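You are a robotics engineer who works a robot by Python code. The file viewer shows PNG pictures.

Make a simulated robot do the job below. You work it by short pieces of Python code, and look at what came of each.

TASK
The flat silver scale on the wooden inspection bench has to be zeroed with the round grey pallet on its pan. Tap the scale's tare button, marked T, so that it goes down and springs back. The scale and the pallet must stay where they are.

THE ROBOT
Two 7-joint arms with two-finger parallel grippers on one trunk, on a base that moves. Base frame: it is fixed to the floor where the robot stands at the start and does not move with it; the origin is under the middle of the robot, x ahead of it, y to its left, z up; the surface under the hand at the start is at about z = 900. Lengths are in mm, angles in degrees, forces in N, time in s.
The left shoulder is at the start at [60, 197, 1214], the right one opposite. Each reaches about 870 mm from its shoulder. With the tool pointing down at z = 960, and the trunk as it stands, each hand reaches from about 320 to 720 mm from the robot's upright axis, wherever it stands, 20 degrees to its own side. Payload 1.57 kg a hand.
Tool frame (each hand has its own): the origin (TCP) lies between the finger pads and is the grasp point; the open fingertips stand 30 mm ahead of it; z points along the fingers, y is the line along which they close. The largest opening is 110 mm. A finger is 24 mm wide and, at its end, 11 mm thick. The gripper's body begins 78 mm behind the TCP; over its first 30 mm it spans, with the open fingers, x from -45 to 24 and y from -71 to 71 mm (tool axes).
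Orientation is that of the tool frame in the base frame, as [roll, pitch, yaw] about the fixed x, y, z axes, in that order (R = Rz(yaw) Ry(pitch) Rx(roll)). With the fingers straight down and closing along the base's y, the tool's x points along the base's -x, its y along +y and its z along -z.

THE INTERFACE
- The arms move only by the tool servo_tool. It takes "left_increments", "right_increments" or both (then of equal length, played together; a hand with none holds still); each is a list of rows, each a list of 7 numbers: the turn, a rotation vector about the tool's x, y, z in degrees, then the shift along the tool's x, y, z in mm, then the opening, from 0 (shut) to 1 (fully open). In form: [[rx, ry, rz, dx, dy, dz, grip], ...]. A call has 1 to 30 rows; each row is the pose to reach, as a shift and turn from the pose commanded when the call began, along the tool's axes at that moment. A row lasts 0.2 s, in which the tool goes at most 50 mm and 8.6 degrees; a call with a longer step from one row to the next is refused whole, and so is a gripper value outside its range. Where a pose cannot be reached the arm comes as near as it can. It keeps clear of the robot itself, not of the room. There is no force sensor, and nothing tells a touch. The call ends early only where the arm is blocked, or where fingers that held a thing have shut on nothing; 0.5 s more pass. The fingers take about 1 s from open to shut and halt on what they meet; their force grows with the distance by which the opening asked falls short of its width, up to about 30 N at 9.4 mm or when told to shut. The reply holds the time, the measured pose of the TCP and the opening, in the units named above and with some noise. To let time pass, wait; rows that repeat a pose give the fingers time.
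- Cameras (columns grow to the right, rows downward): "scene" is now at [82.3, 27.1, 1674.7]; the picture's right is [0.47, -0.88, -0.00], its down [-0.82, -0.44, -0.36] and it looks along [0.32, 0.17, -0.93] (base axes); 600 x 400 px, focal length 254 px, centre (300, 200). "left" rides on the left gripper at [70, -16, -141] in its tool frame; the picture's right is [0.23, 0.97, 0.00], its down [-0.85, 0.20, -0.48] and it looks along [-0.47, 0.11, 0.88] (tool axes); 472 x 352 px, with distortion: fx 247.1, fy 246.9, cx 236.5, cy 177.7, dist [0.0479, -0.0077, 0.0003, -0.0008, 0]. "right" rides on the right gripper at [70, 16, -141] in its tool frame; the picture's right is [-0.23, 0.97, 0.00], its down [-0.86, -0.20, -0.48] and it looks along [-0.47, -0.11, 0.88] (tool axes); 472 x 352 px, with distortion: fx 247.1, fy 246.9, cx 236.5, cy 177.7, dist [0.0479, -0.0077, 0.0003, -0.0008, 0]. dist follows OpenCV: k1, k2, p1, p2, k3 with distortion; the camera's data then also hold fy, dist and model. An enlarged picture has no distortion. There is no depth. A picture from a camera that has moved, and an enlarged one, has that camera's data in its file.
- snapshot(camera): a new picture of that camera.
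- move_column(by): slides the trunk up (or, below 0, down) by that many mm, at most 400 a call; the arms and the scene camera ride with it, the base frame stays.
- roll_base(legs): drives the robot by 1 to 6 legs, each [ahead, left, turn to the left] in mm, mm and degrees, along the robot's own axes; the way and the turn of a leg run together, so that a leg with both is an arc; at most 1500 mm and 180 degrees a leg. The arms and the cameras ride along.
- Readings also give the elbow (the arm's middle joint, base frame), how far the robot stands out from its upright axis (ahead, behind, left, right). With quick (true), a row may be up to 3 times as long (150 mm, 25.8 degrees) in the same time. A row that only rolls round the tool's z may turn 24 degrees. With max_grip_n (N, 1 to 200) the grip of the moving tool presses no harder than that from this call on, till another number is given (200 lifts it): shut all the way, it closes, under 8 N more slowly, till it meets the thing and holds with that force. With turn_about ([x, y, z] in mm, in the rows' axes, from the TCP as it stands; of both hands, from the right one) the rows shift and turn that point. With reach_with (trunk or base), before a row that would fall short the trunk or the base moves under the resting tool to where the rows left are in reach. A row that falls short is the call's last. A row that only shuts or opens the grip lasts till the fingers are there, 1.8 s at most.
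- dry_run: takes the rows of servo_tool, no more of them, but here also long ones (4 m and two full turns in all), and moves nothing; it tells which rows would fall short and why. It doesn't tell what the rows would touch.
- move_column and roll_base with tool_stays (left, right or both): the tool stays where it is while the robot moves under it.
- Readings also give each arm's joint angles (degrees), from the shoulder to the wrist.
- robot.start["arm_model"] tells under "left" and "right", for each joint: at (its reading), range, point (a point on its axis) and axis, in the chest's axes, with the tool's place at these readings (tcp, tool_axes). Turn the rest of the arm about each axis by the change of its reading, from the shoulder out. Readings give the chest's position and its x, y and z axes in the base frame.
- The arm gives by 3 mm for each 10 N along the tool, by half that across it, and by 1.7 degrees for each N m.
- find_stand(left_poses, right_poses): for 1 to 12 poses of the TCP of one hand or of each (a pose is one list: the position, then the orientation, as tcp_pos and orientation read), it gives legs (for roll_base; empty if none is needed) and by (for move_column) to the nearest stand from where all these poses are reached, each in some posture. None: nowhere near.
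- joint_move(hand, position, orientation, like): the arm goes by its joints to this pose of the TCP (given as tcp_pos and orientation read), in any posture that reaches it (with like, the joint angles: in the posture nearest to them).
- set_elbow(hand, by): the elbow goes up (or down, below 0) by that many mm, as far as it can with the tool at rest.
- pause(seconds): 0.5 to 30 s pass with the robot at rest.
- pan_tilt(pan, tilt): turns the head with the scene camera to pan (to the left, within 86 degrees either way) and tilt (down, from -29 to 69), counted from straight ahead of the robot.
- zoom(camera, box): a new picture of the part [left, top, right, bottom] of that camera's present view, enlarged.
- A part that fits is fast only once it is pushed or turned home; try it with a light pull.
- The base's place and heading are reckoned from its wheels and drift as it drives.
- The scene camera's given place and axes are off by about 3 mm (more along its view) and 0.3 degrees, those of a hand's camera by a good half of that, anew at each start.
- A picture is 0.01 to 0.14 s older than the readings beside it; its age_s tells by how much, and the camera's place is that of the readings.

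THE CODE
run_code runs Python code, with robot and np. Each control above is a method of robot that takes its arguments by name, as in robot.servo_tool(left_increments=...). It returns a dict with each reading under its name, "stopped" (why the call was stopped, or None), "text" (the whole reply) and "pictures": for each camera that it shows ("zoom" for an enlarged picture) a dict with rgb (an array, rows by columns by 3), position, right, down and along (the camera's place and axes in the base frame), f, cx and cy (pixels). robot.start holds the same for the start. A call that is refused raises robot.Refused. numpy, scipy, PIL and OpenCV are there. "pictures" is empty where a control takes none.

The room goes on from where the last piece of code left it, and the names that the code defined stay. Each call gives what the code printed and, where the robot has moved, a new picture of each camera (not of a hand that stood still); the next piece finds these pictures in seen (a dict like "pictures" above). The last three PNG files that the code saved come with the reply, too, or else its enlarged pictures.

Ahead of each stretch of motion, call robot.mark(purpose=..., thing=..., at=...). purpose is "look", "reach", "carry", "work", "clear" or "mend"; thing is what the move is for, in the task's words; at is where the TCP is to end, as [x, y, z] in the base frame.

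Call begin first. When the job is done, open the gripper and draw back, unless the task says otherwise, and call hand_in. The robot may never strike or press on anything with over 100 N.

Request:
begin()

```text
The code runs in /workdir/runs/start0.
t: 0.0
left_tcp_pos: [456.3, 274.2, 1114.2]
left_orientation: [180.0, -0.1, 180.0]
left_finger_gap: 110.0
left_joint angles: [7.9, 17.0, -3.6, 106.7, 1.3, 56.3, -12.1]
left_elbow: [180.6, 216.8, 1497.8]
right_tcp_pos: [373.1, -75.8, 1175.7]
right_orientation: [-179.8, -0.1, -179.9]
right_finger_gap: 109.8
right_joint angles: [-21.5, 0.8, -0.3, 115.0, -0.1, 64.1, 21.3]
right_elbow: [95.5, -181.7, 1523.0]
trunk travel left (down, up): [-709.0, 281.0]
robot x, y, heading: [2.3, 3.4, -0.1]
stands out: [504.0, 290.0, 346.0, 284.0]
chest position: [2.8, 0.6, 1213.0]
chest axes: [[1.0, 0.0, -0.0017], [0.0, 1.0, -0.0006], [0.0017, 0.0006, 1.0]]
head pan, tilt: [27.8, 68.8]
at 0 s; pictures: scene, right, left
```

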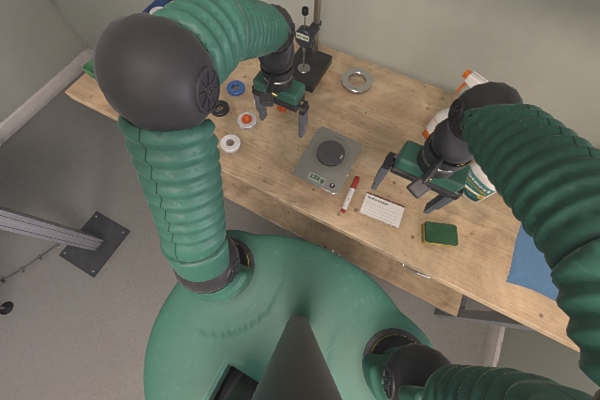

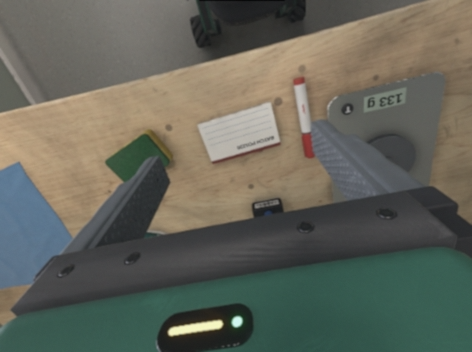

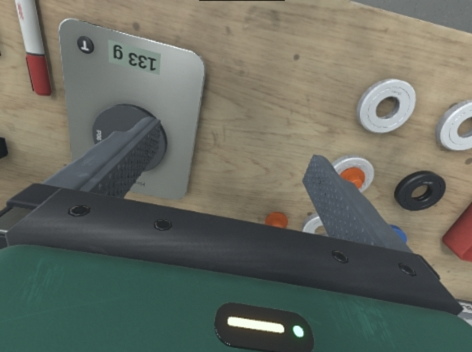

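```python
from PIL import Image
S=robot.start
print(S.keys())
for k,p in S['pictures'].items():
    print(k,{a:b for a,b in p.items() if a!='rgb'})
z1=robot.zoom(camera='scene',box=[280,120,380,205])
z2=robot.zoom(camera='left',box=[50,10,130,80])
z3=robot.zoom(camera='right',box=[310,75,390,145])
for z in (z1,z2,z3):
    p=z['pictures']['zoom']; print({a:b for a,b in p.items() if a!='rgb'},p['rgb'].shape)
```

```text
dict_keys(['stopped', 'text', 't', 'left_tcp_pos', 'left_orientation', 'left_finger_gap', 'left_joint angles', 'left_elbow', 'right_tcp_pos', 'right_orientation', 'right_finger_gap', 'right_joint angles', 'right_elbow', 'trunk travel left (down, up)', 'robot x, y, heading', 'stands out', 'chest position', 'chest axes', 'head pan, tilt', 'pictures', 'arm_model'])
scene {'position': array([  82.3,   27.1, 1674.7]), 'right': array([ 4.669e-01, -8.843e-01, -3.000e-04]), 'down': array([-0.8248, -0.4354, -0.3607]), 'along': array([ 0.3188,  0.1686, -0.9327]), 'f': 254.2, 'cx': 300.0, 'cy': 200.0, 'age_s': 0.048}
right {'position': array([ 303.8,  -58.6, 1318.7]), 'right': array([ 0.2279,  0.9736, -0.0019]), 'down': array([ 0.8551, -0.1992,  0.4787]), 'along': array([ 0.4658, -0.1107, -0.878 ]), 'f': 247.1, 'cx': 236.5, 'cy': 177.7, 'fy': 246.9, 'dist': array([ 0.0479, -0.0077,  0.0003, -0.0008,  0.    ]), 'model': 'radial', 'age_s': 0.032}
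left {'position': array([ 387.3,  258.2, 1255.1]), 'right': array([-2.280e-01,  9.736e-01, -4.000e-04]), 'down': array([0.8553, 0.2005, 0.4778]), 'along': array([ 0.4653,  0.1086, -0.8785]), 'f': 247.1, 'cx': 236.5, 'cy': 177.7, 'fy': 246.9, 'dist': array([ 0.0479, -0.0077,  0.0003, -0.0008,  0.    ]), 'model': 'radial', 'age_s': 0.027}
{'position': array([  82.3,   27.1, 1674.7]), 'right': array([ 4.669e-01, -8.843e-01, -3.000e-04]), 'down': array([-0.8248, -0.4354, -0.3607]), 'along': array([ 0.3188,  0.1686, -0.9327]), 'f': 1196.4, 'cx': 158.8, 'cy': 376.5, 'age_s': 0.048} (400, 600, 3)
{'position': array([ 387.3,  258.2, 1255.1]), 'right': array([-2.280e-01,  9.736e-01, -4.000e-04]), 'down': array([0.8553, 0.2005, 0.4778]), 'along': array([ 0.4653,  0.1086, -0.8785]), 'f': 1264.3, 'cx': 963.8, 'cy': 836.7, 'age_s': 0.027} (351, 472, 3)
{'position': array([ 303.8,  -58.6, 1318.7]), 'right': array([ 0.2279,  0.9736, -0.0019]), 'down': array([ 0.8551, -0.1992,  0.4787]), 'along': array([ 0.4658, -0.1107, -0.878 ]), 'f': 1248.4, 'cx': -329.7, 'cy': 513.8, 'age_s': 0.032} (351, 472, 3)
at 0 s; pictures: 002_zoom.png, 003_zoom.png, 004_zoom.png
```

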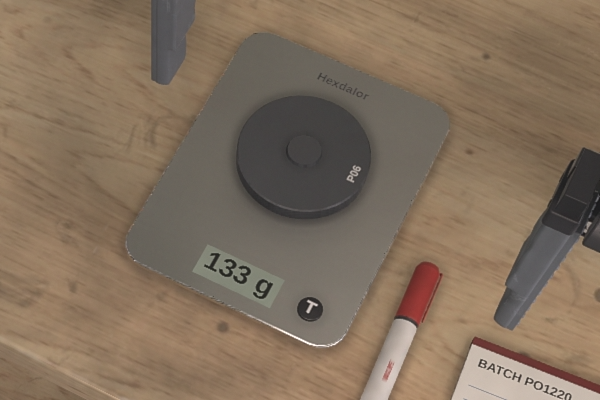

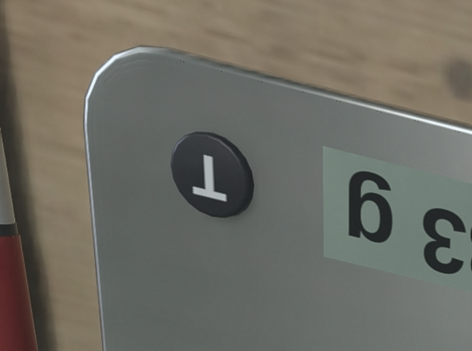

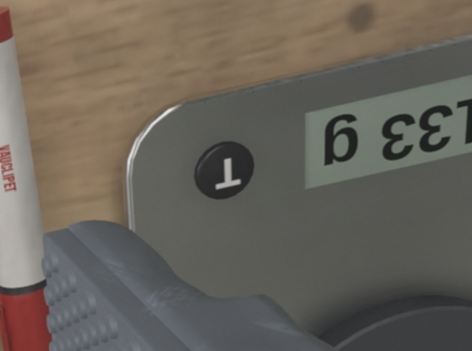

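```python
def ray(p,u,v):
    d=p['along']+p['right']*(u-p['cx'])/p['f']+p['down']*(v-p['cy'])/p.get('fy',p['f'])
    return np.array(p['position']),d/np.linalg.norm(d)
def tri(rs):
    A=np.zeros((3,3));b=np.zeros(3)
    for o,d in rs:
        M=np.eye(3)-np.outer(d,d);A+=M;b+=M@o
    x=np.linalg.solve(A,b)
    return x,[round(float(np.linalg.norm(np.cross(x-o,d))),2) for o,d in rs]
def onz(r,z):
    o,d=r;return o+d*(z-o[2])/d[2]
P1,P2,P3=[z['pictures']['zoom'] for z in (z1,z2,z3)]
print('button',tri([ray(P1,310.5,308.5),ray(P2,209,175),ray(P3,228,171)]),tri([ray(P2,209,175),ray(P3,228,171)]))
print('disp c1',tri([ray(P1,271,306),ray(P2,323,146),ray(P3,305,113)]),tri([ray(P2,323,146),ray(P3,305,113)]))
print('disp c2',tri([ray(P1,284,278),ray(P2,324,256),ray(P3,306,188)]),tri([ray(P2,324,256),ray(P3,306,188)]))
a=robot.zoom(camera='scene',box=[312,172,352,199])['pictures']['zoom']
b=robot.zoom(camera='left',box=[66,30,106,60])['pictures']['zoom']
c=robot.zoom(camera='right',box=[328,95,368,125])['pictures']['zoom']
```

```text
button (array([432.28409032,  90.86019277, 925.5734061 ]), [3.12, 1.2, 2.22]) (array([432.84883991,  89.09217437, 925.1185184 ]), [0.59, 0.59])
disp c1 (array([420.95617353, 115.51864132, 923.54171416]), [3.3, 1.27, 2.46]) (array([421.0912901 , 113.57416046, 922.24050027]), [0.62, 0.62])
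disp c2 (array([444.36742582, 116.15613337, 924.10852   ]), [3.94, 1.5, 2.83]) (array([444.71695559, 113.84744602, 922.71400344]), [0.55, 0.55])
at 0 s; pictures: 005_zoom.png, 006_zoom.png, 007_zoom.png
```

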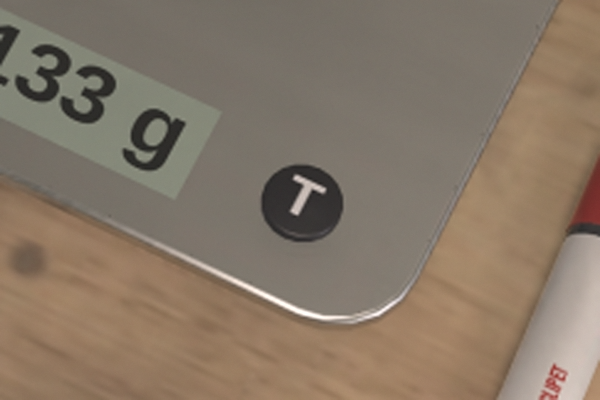

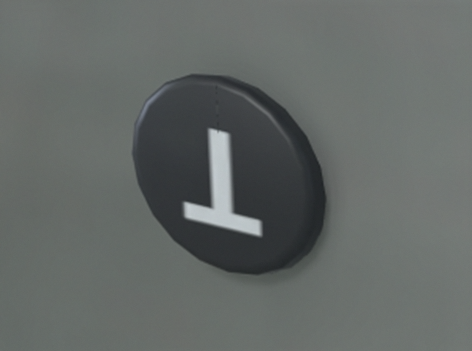

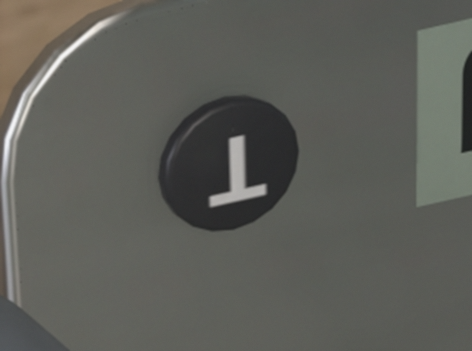

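```python
from scipy.spatial.transform import Rotation as Rot
for n,pa,pb,pc in [('stem end',(296,213),(219,130),(236.5,137)),('junction',(310,185),(222.5,219),(238,195.5))]:
    print(n,tri([ray(a,*pa),ray(b,*pb),ray(c,*pc)]),tri([ray(b,*pb),ray(c,*pc)]))
print('edges L',[onz(ray(b,*q),925).round(1) for q in [(134,145),(316,200),(197,75),(250,268)]])
print('edges R',[onz(ray(c,*q),925).round(1) for q in [(166,175),(298,152),(243,97),(220,230)]])
print('pallet',[onz(ray(P1,*q),940).round(1) for q in [(304,153),(237,153),(371,153),(304,211)]])
print('scale',[onz(ray(P1,*q),923).round(1) for q in [(245,25),(457,112),(338,356),(118,253)]])
def Rof(o): return Rot.from_euler('xyz',o,degrees=True)
def rows_to(pos,ori,pts,oris,grips):
    R0=Rof(ori);out=[]
    for p,R,g in zip(pts,oris,grips):
        out.append([*map(float,(R0.inv()*R).as_rotvec(degrees=True)),*map(float,R0.inv().apply(np.array(p)-pos)),float(g)])
    return out
Rd=Rof([180,0,180])
for h in ('left','right'):
    rows=rows_to(np.array(S[h+'_tcp_pos']),S[h+'_orientation'],[[433,89.5,985],[433,89.5,950]],[Rd,Rd],[0,0])
    print(h,robot.dry_run(**{h+'_increments':rows})['text'])
z=robot.zoom(camera='scene',box=[230,40,500,230])
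z=robot.zoom(camera='left',box=[280,135,380,215])
```

```text
stem end (array([428.4321301 ,  90.88959235, 925.8341049 ]), [3.16, 1.19, 2.36]) (array([428.89781146,  89.03015969, 925.13235807]), [0.69, 0.69])
junction (array([436.32115494,  90.94581525, 925.74882627]), [3.36, 1.28, 2.41]) (array([436.9311461 ,  89.02924721, 925.20473549]), [0.63, 0.63])
edges L [array([431.5,  80.9, 925. ]), array([432.4,  98.3, 925. ]), array([423.8,  87.3, 925. ]), array([440.3,  91.6, 925. ])]
edges R [array([432.6,  79.7, 925. ]), array([433.5,  97. , 925. ]), array([424.5,  89.9, 925. ]), array([441.9,  86.6, 925. ])]
pallet [array([531.9, 148.2, 940. ]), array([509.7, 190.2, 940. ]), array([554.1, 106.1, 940. ]), array([489.7, 128.2, 940. ])]
scale [array([623.1, 238.8, 923. ]), array([626.5,  66.3, 923. ]), array([409.1,  62.5, 923. ]), array([408. , 231.7, 923. ])]
left every row is in reach
right every row is in reach
at 0 s; pictures: scene, 010_zoom.png, 011_zoom.png
```

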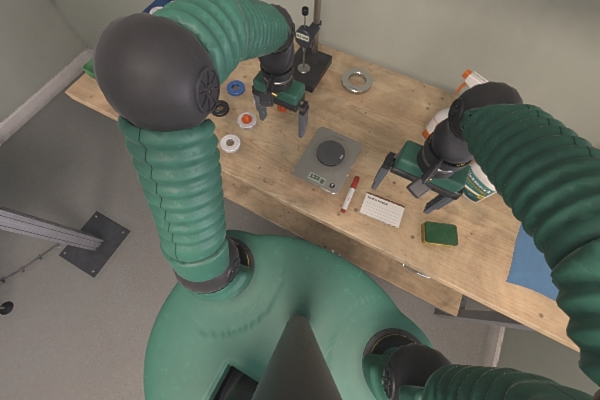

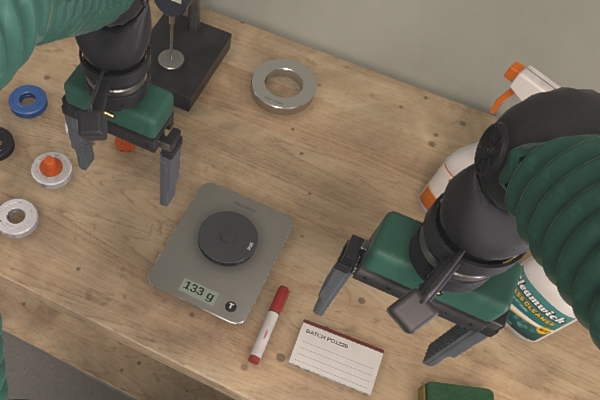

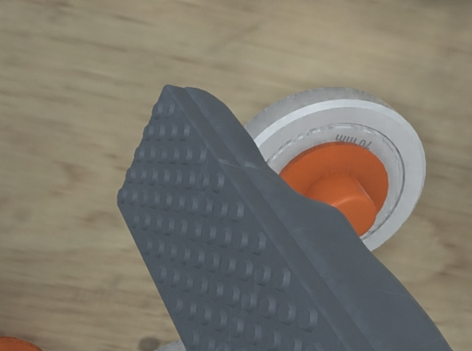

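```python
p0=np.array(S['left_tcp_pos']);o0=S['left_orientation']
hover=np.array([432.5,89.5,980.])
n=9
ss=[(1-np.cos(np.pi*(i+1)/n))/2 for i in range(n)]
pts=[p0+(hover-p0)*s for s in ss]
gr=[max(0,1-(i+1)/5) for i in range(n)]
rows=rows_to(p0,o0,pts,[Rd]*n,gr)
robot.mark(purpose='reach',thing="the scale's tare button",at=hover.tolist())
r=robot.servo_tool(left_increments=rows)
print(r['text'])
zl=robot.zoom(camera='left',box=[176,120,296,210])['pictures']['zoom']
zr=robot.zoom(camera='right',box=[310,65,410,140])['pictures']['zoom']
zs=robot.zoom(camera='scene',box=[295,145,375,200])['pictures']['zoom']
```

```text
t: 2.9
left_tcp_pos: [432.2, 88.9, 980.7]
left_orientation: [179.9, 0.0, -179.9]
left_finger_gap: 0.0
left_joint angles: [-15.4, 30.1, 1.2, 116.5, -1.3, 33.3, 17.6]
left_elbow: [239.4, 143.2, 1466.5]
right_tcp_pos: [374.4, -75.8, 1175.3]
right_orientation: [-179.8, -0.2, -179.9]
right_finger_gap: 109.8
right_joint angles: [-21.6, 0.9, -0.3, 114.9, -0.1, 64.2, 21.3]
right_elbow: [94.9, -183.2, 1525.1]
left joints allow a turn about the tool's z of: [240.0, -70.0]
trunk travel left (down, up): [-709.0, 281.0]
robot x, y, heading: [2.3, 3.4, -0.1]
stands out: [485.0, 289.0, 280.0, 284.0]
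chest position: [3.0, 0.0, 1211.6]
chest axes: [[1.0, 0.0, -0.0018], [0.0, 1.0, 0.0001], [0.0018, -0.0001, 1.0]]
head pan, tilt: [27.8, 68.8]
at 3 s; pictures: scene, left, 014_zoom.png, 015_zoom.png, 016_zoom.png
```

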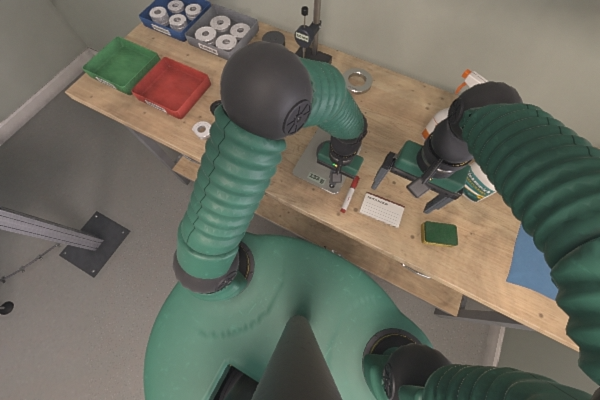

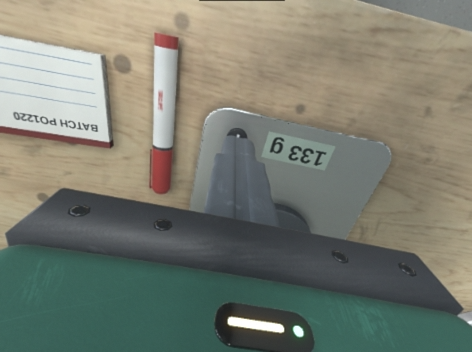

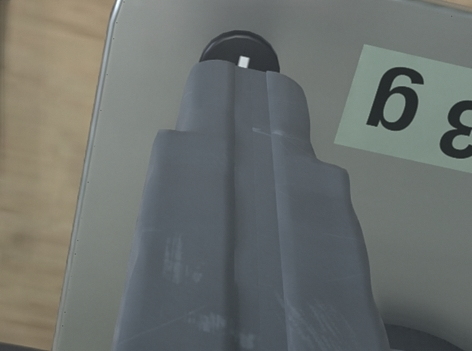

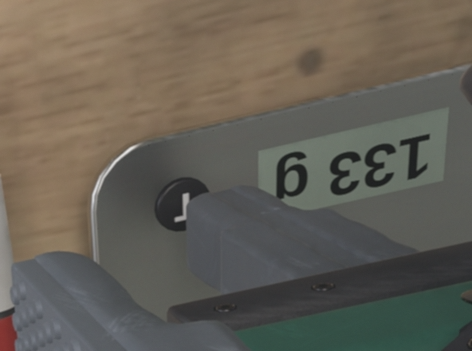

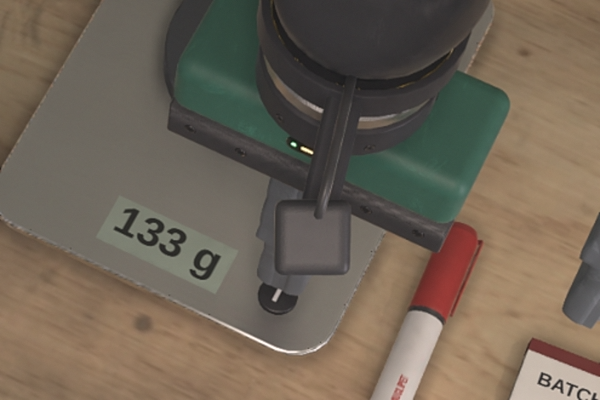

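```python
def proj(p,x):
    d=np.array(x)-p['position'];zz=d@p['along']
    return np.array([p['cx']+p['f']*(d@p['right'])/zz,p['cy']+p['f']*(d@p['down'])/zz]).round(1)
print(zl['position'],zr['position'])
print('stem end',onz(ray(zl,245,57),925.2),tri([ray(zl,245,57),ray(b,219,130)]),tri([ray(zl,245,57),ray(b,219,130),ray(c,236.5,137)]))
print('c1',tri([ray(zl,364,44),ray(P2,323,146)]),tri([ray(zl,364,44),ray(zr,258,151)]))
print('c2',tri([ray(zl,334,143),ray(P2,324,256)]))
tp=np.array(r['left_tcp_pos'])
for dx in(-12,-8,8,12):
    for dy in(-11,0,11):
        print(dx,dy,proj(zl,tp+[dx,dy,-30]),proj(zr,tp+[dx,dy,-30]))
print('tip in left',[onz(ray(zl,*q),tp[2]-30).round(1) for q in [(194,64),(232,62),(267,71),(300,86)]])
print('tip in right',[onz(ray(zr,*q),tp[2]-30).round(1) for q in [(188,200),(187,262),(250,185)]])
```

```text
[ 363.1   70.7 1123.4] [ 303.7  -59.2 1318.2]
stem end [427.87130405  87.8373508  925.2       ] (array([428.56977323,  88.05904811, 922.85739339]), [0.07, 0.07]) (array([428.69149256,  88.58927613, 924.62264537]), [0.91, 0.52, 1.1])
c1 (array([420.73075801, 112.83921485, 920.1482545 ]), [0.03, 0.03]) (array([419.00710095, 111.65651027, 925.80663696]), [0.15, 0.15])
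c2 (array([444.68889164, 112.91110917, 920.26711801]), [0.1, 0.1])
-12 -11 [203.7  51.1] [181.6 196.1]
-12 0 [261.2  64. ] [218. 188.]
-12 11 [317.9  76.8] [254.5 179.8]
-8 -11 [199.2  71.2] [181.9 208.8]
-8 0 [256.1  83.8] [218.1 200.7]
-8 11 [312.3  96.3] [254.4 192.6]
8 -11 [182.  147.3] [182.9 258.1]
8 0 [236.9 158.9] [218.4 250.3]
8 11 [291.  170.4] [254.  242.6]
12 -11 [178.  165.4] [183.2 270.1]
12 0 [232.3 176.8] [218.4 262.4]
12 11 [285.9 188.1] [253.9 254.7]
tip in left [array([423. ,  76.7, 950.7]), array([421. ,  83.5, 950.7]), array([421.3,  90.3, 950.7]), array([422.7,  97.1, 950.7])]
tip in right [array([421.8,  79.8, 950.7]), array([441.7,  79.1, 950.7]), array([421.5,  98.5, 950.7])]
at 3 s; pictures: none, as the robot has not moved
```

```python
robot.mark(purpose='work',thing="the scale's tare button",at=[432.3,88.8,949.7])
r2=robot.servo_tool(left_increments=[[0,0,0,0,0,d,0] for d in (9,19,26,31)])
print(r2['text'])
zl2=robot.zoom(camera='left',box=[186,100,366,235])['pictures']['zoom']
zr2=robot.zoom(camera='right',box=[310,65,410,140])['pictures']['zoom']
```

```text
t: 3.9
left_tcp_pos: [433.6, 88.9, 950.1]
left_orientation: [179.9, -0.1, -179.9]
left_finger_gap: 0.0
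left_joint angles: [-15.5, 34.8, 1.0, 116.3, -1.4, 28.9, 17.6]
left_elbow: [258.7, 141.9, 1449.3]
right_tcp_pos: [374.4, -75.8, 1175.3]
right_orientation: [-179.8, -0.2, -179.9]
right_finger_gap: 109.8
right_joint angles: [-21.6, 0.9, -0.3, 114.9, -0.1, 64.2, 21.3]
right_elbow: [98.9, -184.9, 1524.3]
left joints allow a turn about the tool's z of: [240.0, -70.0]
trunk travel left (down, up): [-709.0, 281.0]
robot x, y, heading: [2.3, 3.4, -0.1]
stands out: [485.0, 289.0, 280.0, 284.0]
chest position: [3.2, 0.0, 1211.6]
chest axes: [[1.0, 0.0, -0.0019], [0.0, 1.0, 0.0001], [0.0019, -0.0001, 1.0]]
head pan, tilt: [27.8, 68.8]
at 4 s; pictures: scene, left, 019_zoom.png, 020_zoom.png
```

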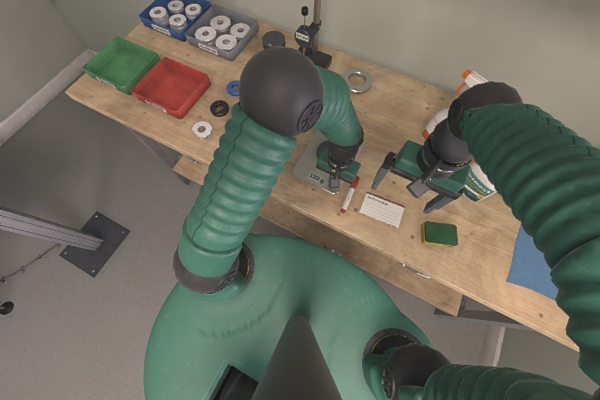

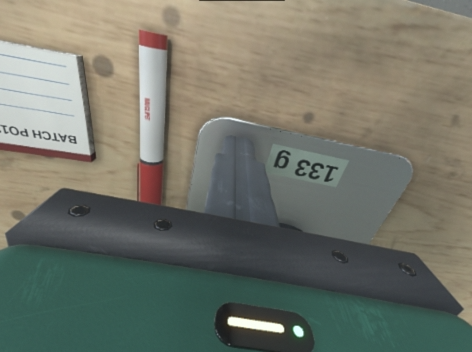

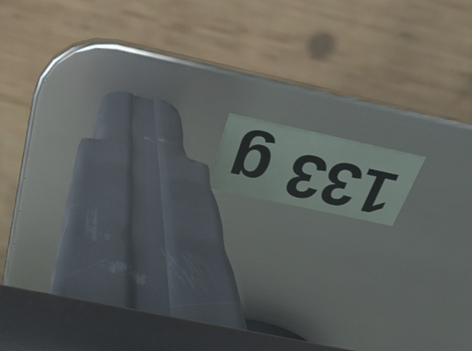

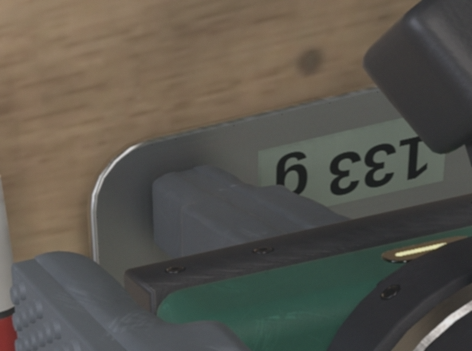

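```python
print(zl2['position'],zl2['along'],zl['along'])
print('c1',tri([ray(zl2,229,113),ray(P2,323,146)]),tri([ray(zl2,229,113),ray(zl,364,44)]),tri([ray(zl2,229,113),ray(zr2,258,151)]))
for z in (918,920,922,924):
    print(z,[onz(ray(zl2,*q),z).round(1) for q in [(229,113),(426,157),(391,227)]],[onz(ray(zr,*q),z).round(1) for q in [(258,151),(449,107),(444,180)]])
tp=np.array(r2['left_tcp_pos'])
for dx in(-10.5,10.5):
    for dy in(-10,0,10):
        print(dx,dy,proj(zl2,tp+[dx,dy,-30]),proj(zr2,tp+[dx,dy,-30]))
q1=robot.zoom(camera='scene',box=[316,174,346,194]);print(q1['text'])
q2=robot.zoom(camera='right',box=[330,92,374,125])
q3=robot.zoom(camera='left',box=[210,115,270,160])
```

```text
[ 365.5   72.3 1093.8] [ 0.4651  0.1121 -0.8782] [ 0.4649  0.1104 -0.8785]
c1 (array([421.34225308, 113.69339352, 923.03973869]), [0.99, 0.99]) (array([407.41923142, 102.86109987, 967.53966525]), [0.18, 0.18]) (array([420.58432274, 112.78085756, 924.33588041]), [1.27, 1.27])
918 [array([424. , 114.6, 918. ]), array([423.9, 176.3, 918. ]), array([449. , 176.2, 918. ])] [array([421.1, 115. , 918. ]), array([420.9, 175.6, 918. ]), array([445. , 175.9, 918. ])]
920 [array([423.3, 114.2, 920. ]), array([423.3, 175.2, 920. ]), array([448.1, 175. , 920. ])] [array([420.6, 114.2, 920. ]), array([420.3, 174.4, 920. ]), array([444.3, 174.7, 920. ])]
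922 [array([422.7, 113.7, 922. ]), array([422.6, 174. , 922. ]), array([447.1, 173.9, 922. ])] [array([420. , 113.3, 922. ]), array([419.7, 173.2, 922. ]), array([443.6, 173.6, 922. ])]
924 [array([422. , 113.2, 924. ]), array([421.9, 172.8, 924. ]), array([446.2, 172.7, 924. ])] [array([419.4, 112.4, 924. ]), array([419.2, 172. , 924. ]), array([442.9, 172.4, 924. ])]
-10.5 -10 [108.5  85.2] [149.5 183.2]
-10.5 0 [143.3  93. ] [180.  176.3]
-10.5 10 [177.6 100.8] [210.8 169.4]
10.5 -10 [ 93.5 152.2] [151.6 243.9]
10.5 0 [126.6 159.2] [181.4 237.4]
10.5 10 [159.3 166.1] [211.3 230.8]
16.00 times; it has an f, cx and cy of its own
at 4 s; pictures: 022_zoom.png, 023_zoom.png, 024_zoom.png
```

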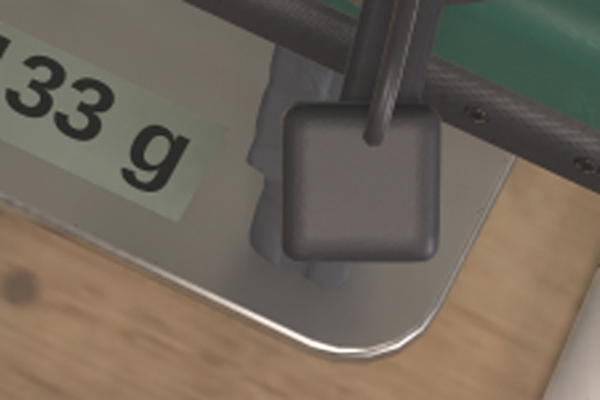

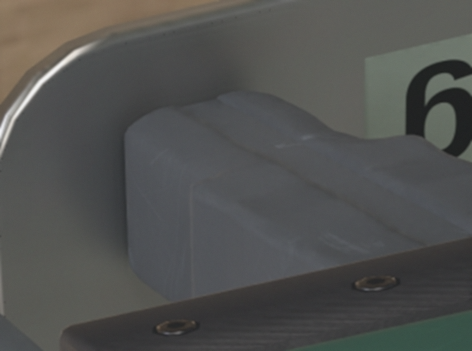

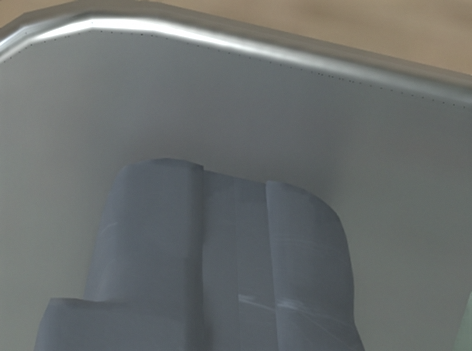

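```python
import cv2
for q in (q1,q2,q3): print(q['pictures']['zoom']['position'])
zz=robot.zoom(camera='left',box=[255,120,365,205]);zd=zz['pictures']['zoom'];print(zd['position'])
def rect(p,z,x0=412,x1=452,y0=105,y1=182,res=.1):
    X,Y=np.meshgrid(np.arange(x0,x1,res),np.arange(y0,y1,res),indexing='ij')
    d=np.stack([X,Y,np.full_like(X,z)],-1)-p['position']
    Z=d@p['along'];x=d@p['right']/Z;y=d@p['down']/Z
    if 'dist' in p:
        k1,k2,p1,p2,k3=p['dist'];r2_=x*x+y*y;k=1+k1*r2_+k2*r2_**2
        x,y=x*k+2*p1*x*y+p2*(r2_+2*x*x),y*k+p1*(r2_+2*y*y)+2*p2*x*y
    g=cv2.cvtColor(np.ascontiguousarray(p['rgb']),cv2.COLOR_RGB2GRAY).astype(np.float32)
    return cv2.remap(g,(p['cx']+p['f']*x-.5).astype(np.float32),(p['cy']+p.get('fy',p['f'])*y-.5).astype(np.float32),cv2.INTER_CUBIC)
ref=cv2.GaussianBlur(rect(zd,922.5),(0,0),6)
ims=[ref]
for nme,p in [('left0',S['pictures']['left']),('right0',S['pictures']['right']),('scene',P1),('lefthover',r['pictures'].get('left'))]:
    if p is None: continue
    im=rect(p,922.5);ims.append(im)
    sh,_=cv2.phaseCorrelate(ref,im,cv2.createHanningWindow(ref.shape[::-1],cv2.CV_32F)) if False else ((0,0),0)
    m=cv2.matchTemplate(im,ref[70:-70,70:-70],cv2.TM_CCOEFF_NORMED);loc=cv2.minMaxLoc(m)[3]
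    W=np.array([[1,0,loc[0]-70],[0,1,loc[1]-70]],np.float32)
    cc,W=cv2.findTransformECC(ref,im,W,cv2.MOTION_AFFINE,(3,200,1e-7),None,5)
    s=W[0,0];h1=zd['position'][2]-922.5;h2=p['position'][2]-922.5
    dz=(1-s)/(1/h1-s/h2)
    print(nme,round(cc,3),W.round(4).tolist(),'plane z',round(922.5+dz,2),'cam above',round(h1-dz,2))
Image.fromarray(np.vstack(ims).clip(0,255).astype(np.uint8)).resize((385,200*len(ims))).save('rect.png')
```

```text
[  82.4   26.  1674.7]
[ 303.6  -59.2 1318.2]
[ 365.5   72.3 1093.8]
[ 365.5   72.3 1093.8]
left0 0.741 [[0.9950000047683716, -0.0010999999940395355, 2.458899974822998], [-0.0003000000142492354, 0.9987000226974487, -20.124500274658203]] plane z 924.26 cam above 169.54
right0 0.807 [[0.998199999332428, -0.004900000058114529, -0.23260000348091125], [-0.00039999998989515007, 0.9653000235557556, 1.1526000499725342]] plane z 923.05 cam above 170.75
scene 0.9 [[1.0010000467300415, 0.00019999999494757503, 53.74449920654297], [0.0013000000035390258, 0.9860000014305115, -23.944799423217773]] plane z 922.29 cam above 171.51
at 4 s; pictures: rect.png
```

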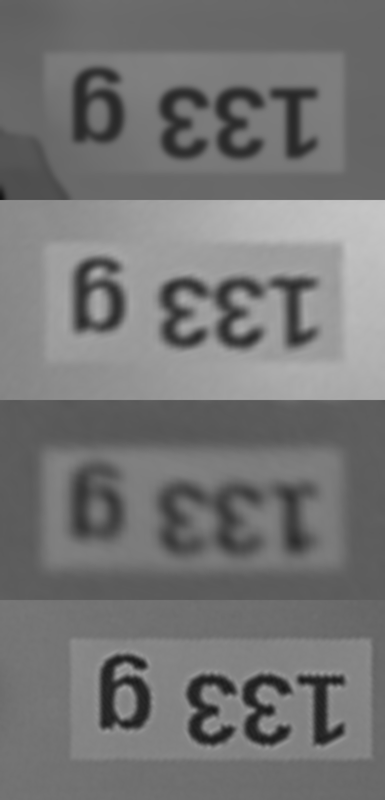

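```python
robot.mark(purpose='clear',thing="the scale's tare button",at=[432.3,88.8,995])
r3=robot.servo_tool(left_increments=[[0,0,0,0,0,-d,0] for d in (10,28,45)])
print(r3['text'])
zl3=robot.zoom(camera='left',box=[186,85,366,220])['pictures']['zoom']
zr3=robot.zoom(camera='right',box=[310,65,410,140])['pictures']['zoom']
```

```text
t: 5.2
left_tcp_pos: [432.1, 88.9, 995.3]
left_orientation: [179.9, -0.1, -179.9]
left_finger_gap: 0.0
left_joint angles: [-15.3, 28.0, 1.3, 116.5, -1.2, 35.4, 17.5]
left_elbow: [232.5, 149.9, 1469.2]
right_tcp_pos: [374.6, -75.8, 1175.3]
right_orientation: [-179.8, -0.2, -179.9]
right_finger_gap: 109.8
right_joint angles: [-21.6, 0.9, -0.3, 114.9, -0.1, 64.2, 21.3]
right_elbow: [100.5, -182.9, 1523.4]
left joints allow a turn about the tool's z of: [240.0, -70.0]
trunk travel left (down, up): [-709.0, 281.0]
robot x, y, heading: [2.3, 3.4, -0.1]
stands out: [484.0, 289.0, 280.0, 284.0]
chest position: [3.2, 0.0, 1211.5]
chest axes: [[1.0, 0.0, -0.0019], [0.0, 1.0, 0.0], [0.0019, 0.0, 1.0]]
head pan, tilt: [27.8, 68.8]
at 5 s; pictures: scene, left, 027_zoom.png, 028_zoom.png
```

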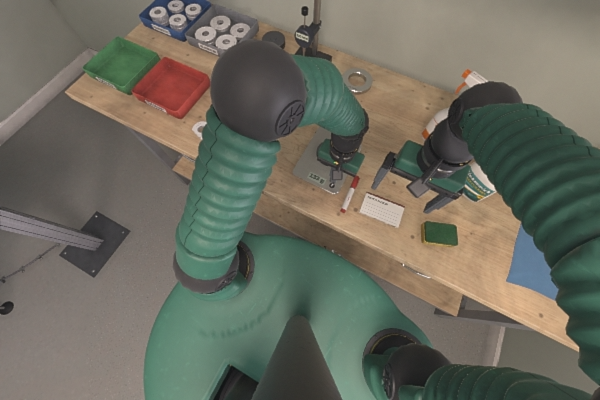

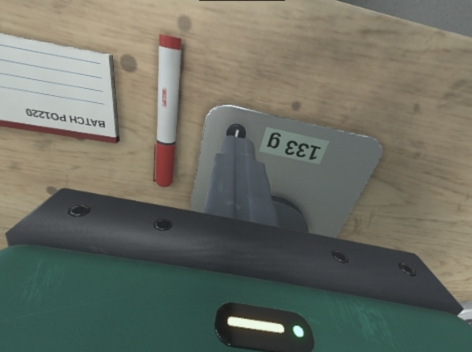

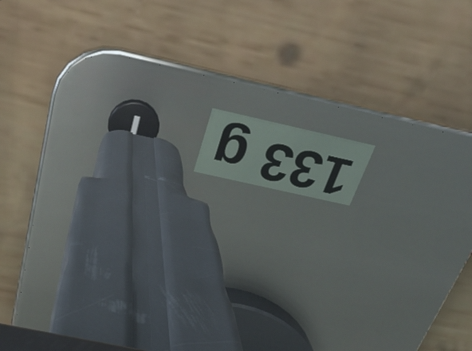

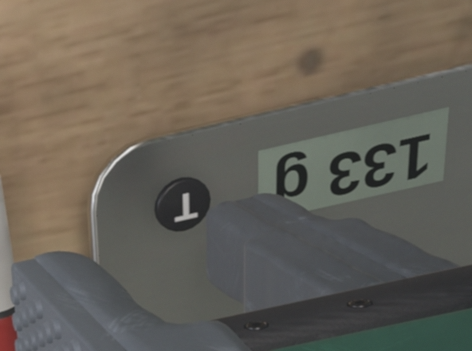

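```python
r4=robot.pause(seconds=1.5)
print(r4['left_tcp_pos'],r4['left_orientation'])
zl4=robot.zoom(camera='left',box=[212,112,262,150])['pictures']['zoom']
zl5=robot.zoom(camera='left',box=[250,110,340,178])['pictures']['zoom']
zr4=robot.zoom(camera='right',box=[328,95,368,125])['pictures']['zoom']
print(zl3['position'],zl4['position'],zl4['along'])
```

```text
[432.0, 89.0, 995.2] [179.9, -0.1, -179.9]
[ 362.6   71.8 1137.2] [ 362.5   71.9 1137.1] [ 0.4658  0.1092 -0.8782]
at 7 s; pictures: scene, 031_zoom.png, 032_zoom.png, 033_zoom.png
```

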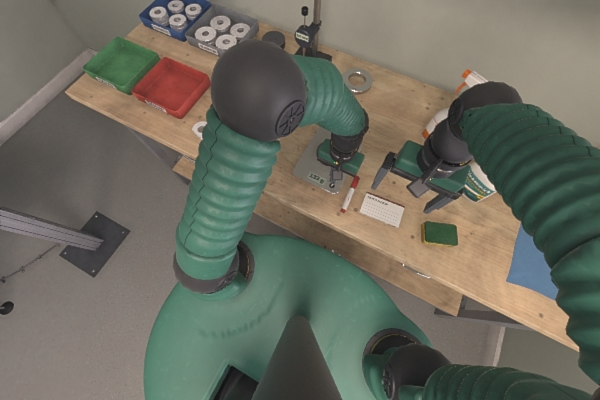

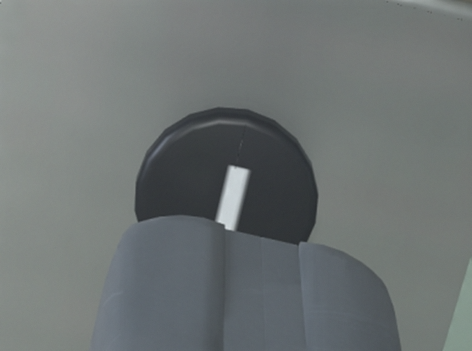

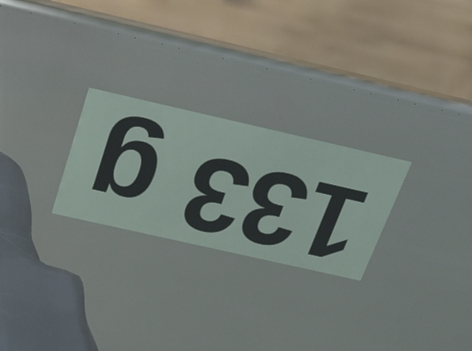

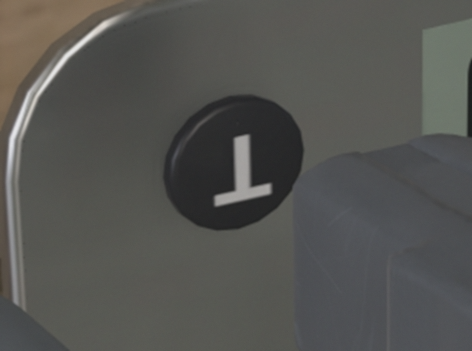

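```python
Q1,Q2,Q3=[q['pictures']['zoom'] for q in (q1,q2,q3)]
print('pad a',tri([ray(Q3,204,170),ray(Q2,174,107)]))
print('pad b',tri([ray(Q3,267,182),ray(Q2,217,97)]))
print('disp c1',tri([ray(zl2,229,113),ray(Q2,365,57)]))
print('disp c1 lift',tri([ray(zl5,90,88),ray(zr4,423,30)]))
print('stem lift',tri([ray(zl4,239,167),ray(zr4,242,136)]))
def dims(p,qs,z):
    P=[onz(ray(p,*q),z) for q in qs];return [round(float(np.linalg.norm(P[i]-P[(i+1)%4])),2) for i in range(4)],P[0].round(1)
print(dims(zl5,[(90,88),(411,162),(360,280),(53,213)],922.5))
print(dims(P1,[(271,306),(192,270),(208,245),(284,278)],922.5))
def crop(p,box,s):
    im=Image.fromarray(p['rgb']).crop(box);im=im.resize((im.width*s,im.height*s),Image.BICUBIC)
    A=np.asarray(im).astype(float);lo,hi=np.percentile(A,1),np.percentile(A,99)
    return Image.fromarray(((A-lo)/(hi-lo)*255).clip(0,255).astype(np.uint8))
crop(Q2,(100,60,340,300),3).save('c1.png')
crop(Q1,(220,200,400,320),4).save('c2.png')
Image.fromarray(zd['rgb']).save('c3.png')
ref=cv2.GaussianBlur(rect(zd,922.5),(0,0),2)
for nme,p in [('lift',zl5),('lift3',zl3)]:
    im=rect(p,922.5)
    hp=lambda g:cv2.GaussianBlur(g,(0,0),2)-cv2.GaussianBlur(g,(0,0),15)
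    m=cv2.matchTemplate(im,ref[70:-70,70:-70],cv2.TM_CCOEFF_NORMED);loc=cv2.minMaxLoc(m)[3]
    W=np.array([[1,0,loc[0]],[0,1,loc[1]]],np.float32)
    cc,W=cv2.findTransformECC(hp(ref)[70:-40,70:-50].copy(),hp(im),W,cv2.MOTION_AFFINE,(3,200,1e-7),None,5)
    print(nme,cc,W)
```

```text
pad a (array([421.27082306,  85.60966247, 925.05724602]), [1.36, 1.36])
pad b (array([420.88763379,  91.37848035, 925.9000978 ]), [1.26, 1.26])
disp c1 (array([420.20508863, 112.53617826, 925.26662787]), [1.34, 1.34])
disp c1 lift (array([419.73756644, 112.56826732, 924.04292758]), [0.29, 0.29])
stem lift (array([427.2749406 ,  87.93007137, 927.34155566]), [0.2, 0.2])
([59.2, 23.74, 59.18, 23.77], array([420.4, 112.8, 922.5]))
([60.83, 22.65, 58.5, 23.51], array([421.6, 119. , 922.5]))
lift 0.9902513300572936 [[ 9.9192047e-01 -1.3012397e-03  5.9615223e+01]
 [ 2.2986623e-04  9.9203748e-01  4.9612751e+01]]
lift3 0.9907554922259904 [[ 9.9155915e-01 -1.0457583e-03  5.9427685e+01]
 [ 2.6354188e-04  9.9015868e-01  5.0851044e+01]]
at 7 s; pictures: c1.png, c2.png, c3.png
```

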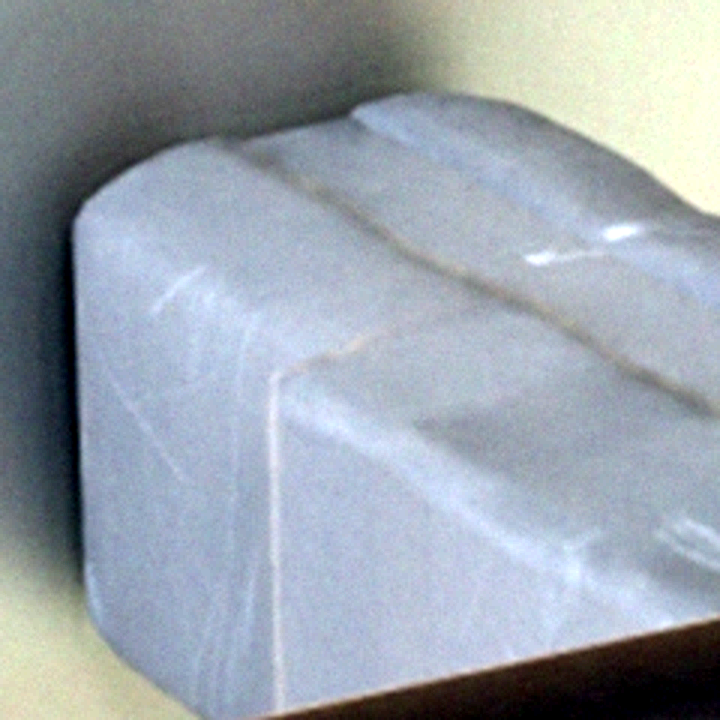

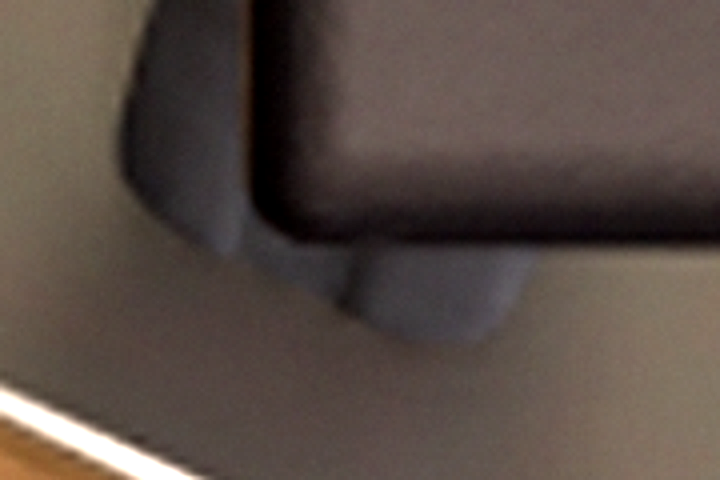

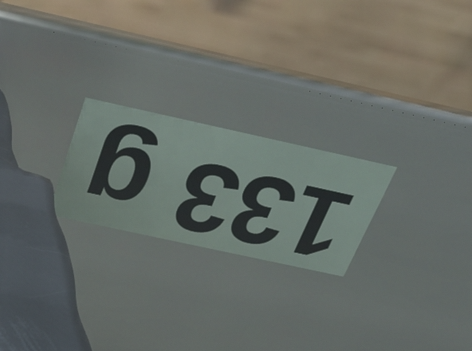

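```python
robot.mark(purpose='work',thing="the scale's tare button",at=[432.3,88.8,946.2])
r5=robot.servo_tool(left_increments=[[0,0,0,0,0,d,0] for d in (14,32,43,49)])
print(r5['text'])
zd2=robot.zoom(camera='left',box=[255,120,365,205])['pictures']['zoom']
Q2b=robot.zoom(camera='right',box=[330,92,374,125])['pictures']['zoom']
print(zd2['position'])
```

```text
t: 7.8
left_tcp_pos: [431.6, 89.5, 948.3]
left_orientation: [179.9, 0.0, -179.9]
left_finger_gap: 0.0
left_joint angles: [-15.5, 35.0, 1.0, 116.7, -1.4, 28.3, 17.6]
left_elbow: [259.9, 142.0, 1448.8]
right_tcp_pos: [371.1, -76.9, 1176.3]
right_orientation: [-179.8, -0.1, -179.9]
right_finger_gap: 109.8
right_joint angles: [-21.6, 1.0, -0.3, 115.0, -0.1, 64.1, 21.3]
right_elbow: [100.5, -182.9, 1523.4]
left joints allow a turn about the tool's z of: [240.0, -70.0]
trunk travel left (down, up): [-709.0, 281.0]
robot x, y, heading: [2.3, 3.4, -0.1]
stands out: [483.0, 289.0, 280.0, 284.0]
chest position: [0.8, 0.7, 1213.7]
chest axes: [[1.0, 0.0, -0.0005], [0.0, 1.0, 0.0], [0.0005, 0.0, 1.0]]
head pan, tilt: [27.8, 68.8]
[ 361.8   71.9 1088.9]
at 8 s; pictures: scene, left, 036_zoom.png, 037_zoom.png
```

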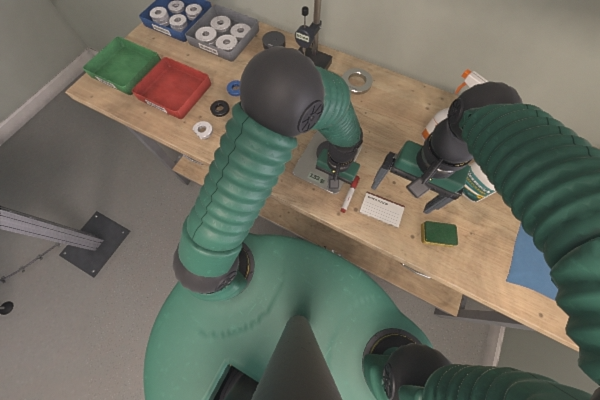

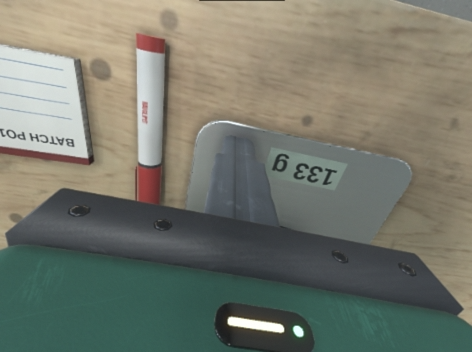

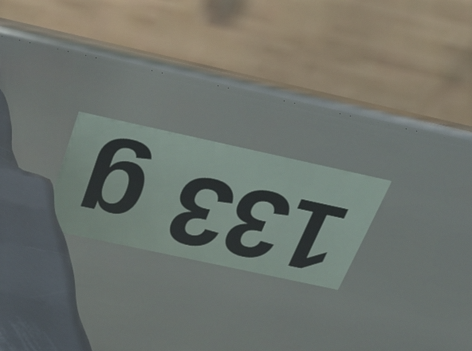

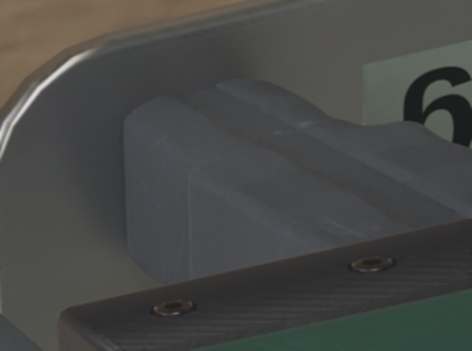

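```python
Q3b=robot.zoom(camera='left',box=[210,115,290,175])['pictures']['zoom']
Q1b=robot.zoom(camera='scene',box=[316,176,346,196])['pictures']['zoom']
robot.mark(purpose='clear',thing="the scale's tare button",at=[432.3,88.8,995])
r6=robot.servo_tool(left_increments=[[0,0,0,0,0,-d,0] for d in (12,32,49)])
print(r6['text'])
zl6=robot.zoom(camera='left',box=[186,85,366,220])['pictures']['zoom']
zr6=robot.zoom(camera='right',box=[310,65,410,140])['pictures']['zoom']
```

```text
t: 8.9
left_tcp_pos: [431.0, 89.1, 993.3]
left_orientation: [180.0, 0.0, -179.9]
left_finger_gap: 0.0
left_joint angles: [-15.4, 28.1, 1.2, 116.9, -1.1, 35.0, 17.5]
left_elbow: [232.2, 147.6, 1473.4]
right_tcp_pos: [374.1, -76.1, 1175.7]
right_orientation: [-179.8, -0.2, -179.9]
right_finger_gap: 109.8
right_joint angles: [-21.6, 0.9, -0.3, 115.0, -0.1, 64.2, 21.3]
right_elbow: [96.9, -183.6, 1526.9]
left joints allow a turn about the tool's z of: [240.0, -70.0]
trunk travel left (down, up): [-709.0, 281.0]
robot x, y, heading: [2.3, 3.4, -0.1]
stands out: [483.0, 289.0, 280.0, 284.0]
chest position: [2.3, 0.6, 1213.8]
chest axes: [[1.0, 0.0, -0.0017], [0.0, 1.0, 0.0], [0.0017, 0.0, 1.0]]
head pan, tilt: [27.8, 68.8]
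at 9 s; pictures: scene, left, 040_zoom.png, 042_zoom.png, 043_zoom.png
```

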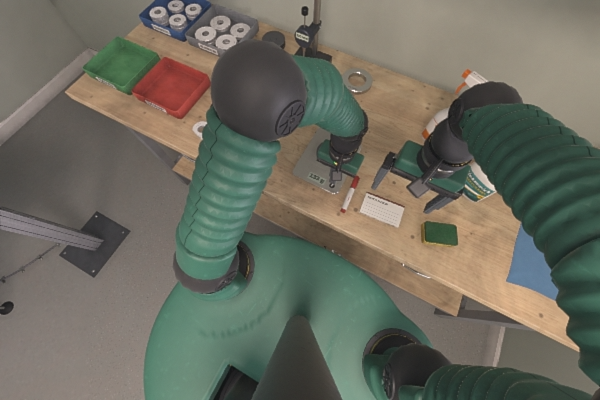

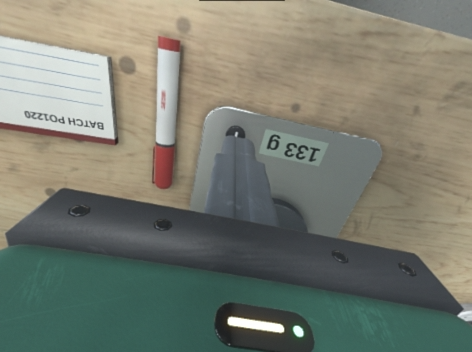

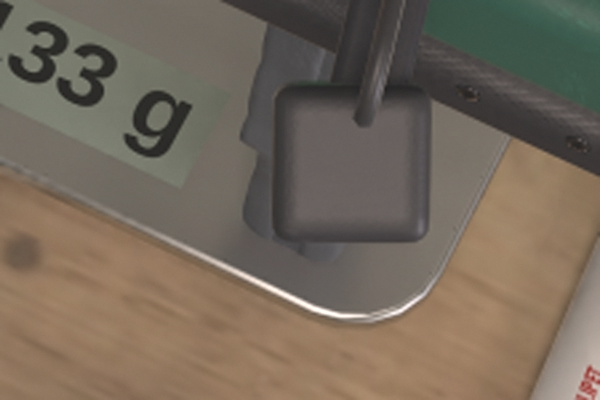

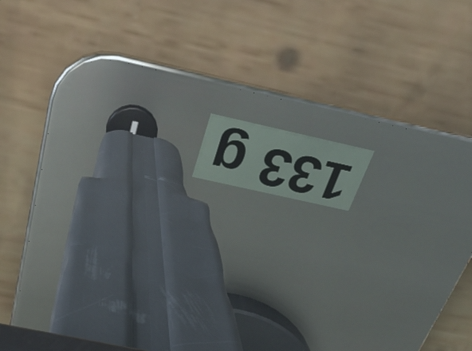

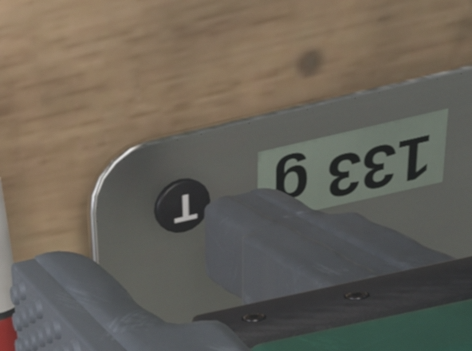

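```python
hp=lambda g:cv2.GaussianBlur(g,(0,0),2)-cv2.GaussianBlur(g,(0,0),15)
def reg(pa,pb):
    A=rect(pa,922.5);B=rect(pb,922.5)
    loc=cv2.minMaxLoc(cv2.matchTemplate(B,A[70:-70,70:-70],cv2.TM_CCOEFF_NORMED))[3]
    W=np.array([[1,0,loc[0]],[0,1,loc[1]]],np.float32)
    cc,W=cv2.findTransformECC(hp(A)[70:-40,70:-50].copy(),hp(B),W,cv2.MOTION_AFFINE,(3,200,1e-7),None,5)
    return cc,W,(pb['position'][2]-922.5)/(pa['position'][2]-922.5)/W[0,0]
zl7=robot.zoom(camera='left',box=[250,110,340,178])['pictures']['zoom']
for n_,p in (('press2',zd2),('lift1',zl5),('lift2',zl7)):
    cc,W,k=reg(zd,p);print(n_,round(cc,3),W.round(4).tolist(),'h ratio',k,'dh',171*(k-1))
FL=robot.zoom(camera='left',box=[210,115,290,175])['pictures']['zoom']
FR=robot.zoom(camera='right',box=[335,90,395,135])['pictures']['zoom']
crop(Q3b,(20,80,472,300),3).save('c1.png')
crop(Q2b,(100,40,400,220),4).save('c2.png')
crop(z if isinstance(z,dict) and 'rgb' in z else FR,(0,0,472,351),2).save('c3.png')
```

```text
press2 0.992 [[0.9799000024795532, -0.0017999999690800905, 47.45539855957031], [0.0, 0.9801999926567078, 45.26300048828125]] h ratio 0.9913225065351442 dh -1.483851382490342
lift1 0.993 [[0.9919000267982483, -0.0013000000035390258, 59.6088981628418], [0.00019999999494757503, 0.9926000237464905, 49.53689956665039]] h ratio 1.2629408220235712 dh 44.96288056603067
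lift2 0.993 [[0.9934999942779541, -0.002199999988079071, 55.755699157714844], [0.0013000000035390258, 0.992900013923645, 57.63959884643555]] h ratio 1.2527881997625678 dh 43.2267821593991
at 9 s; pictures: c1.png, c2.png, c3.png
```

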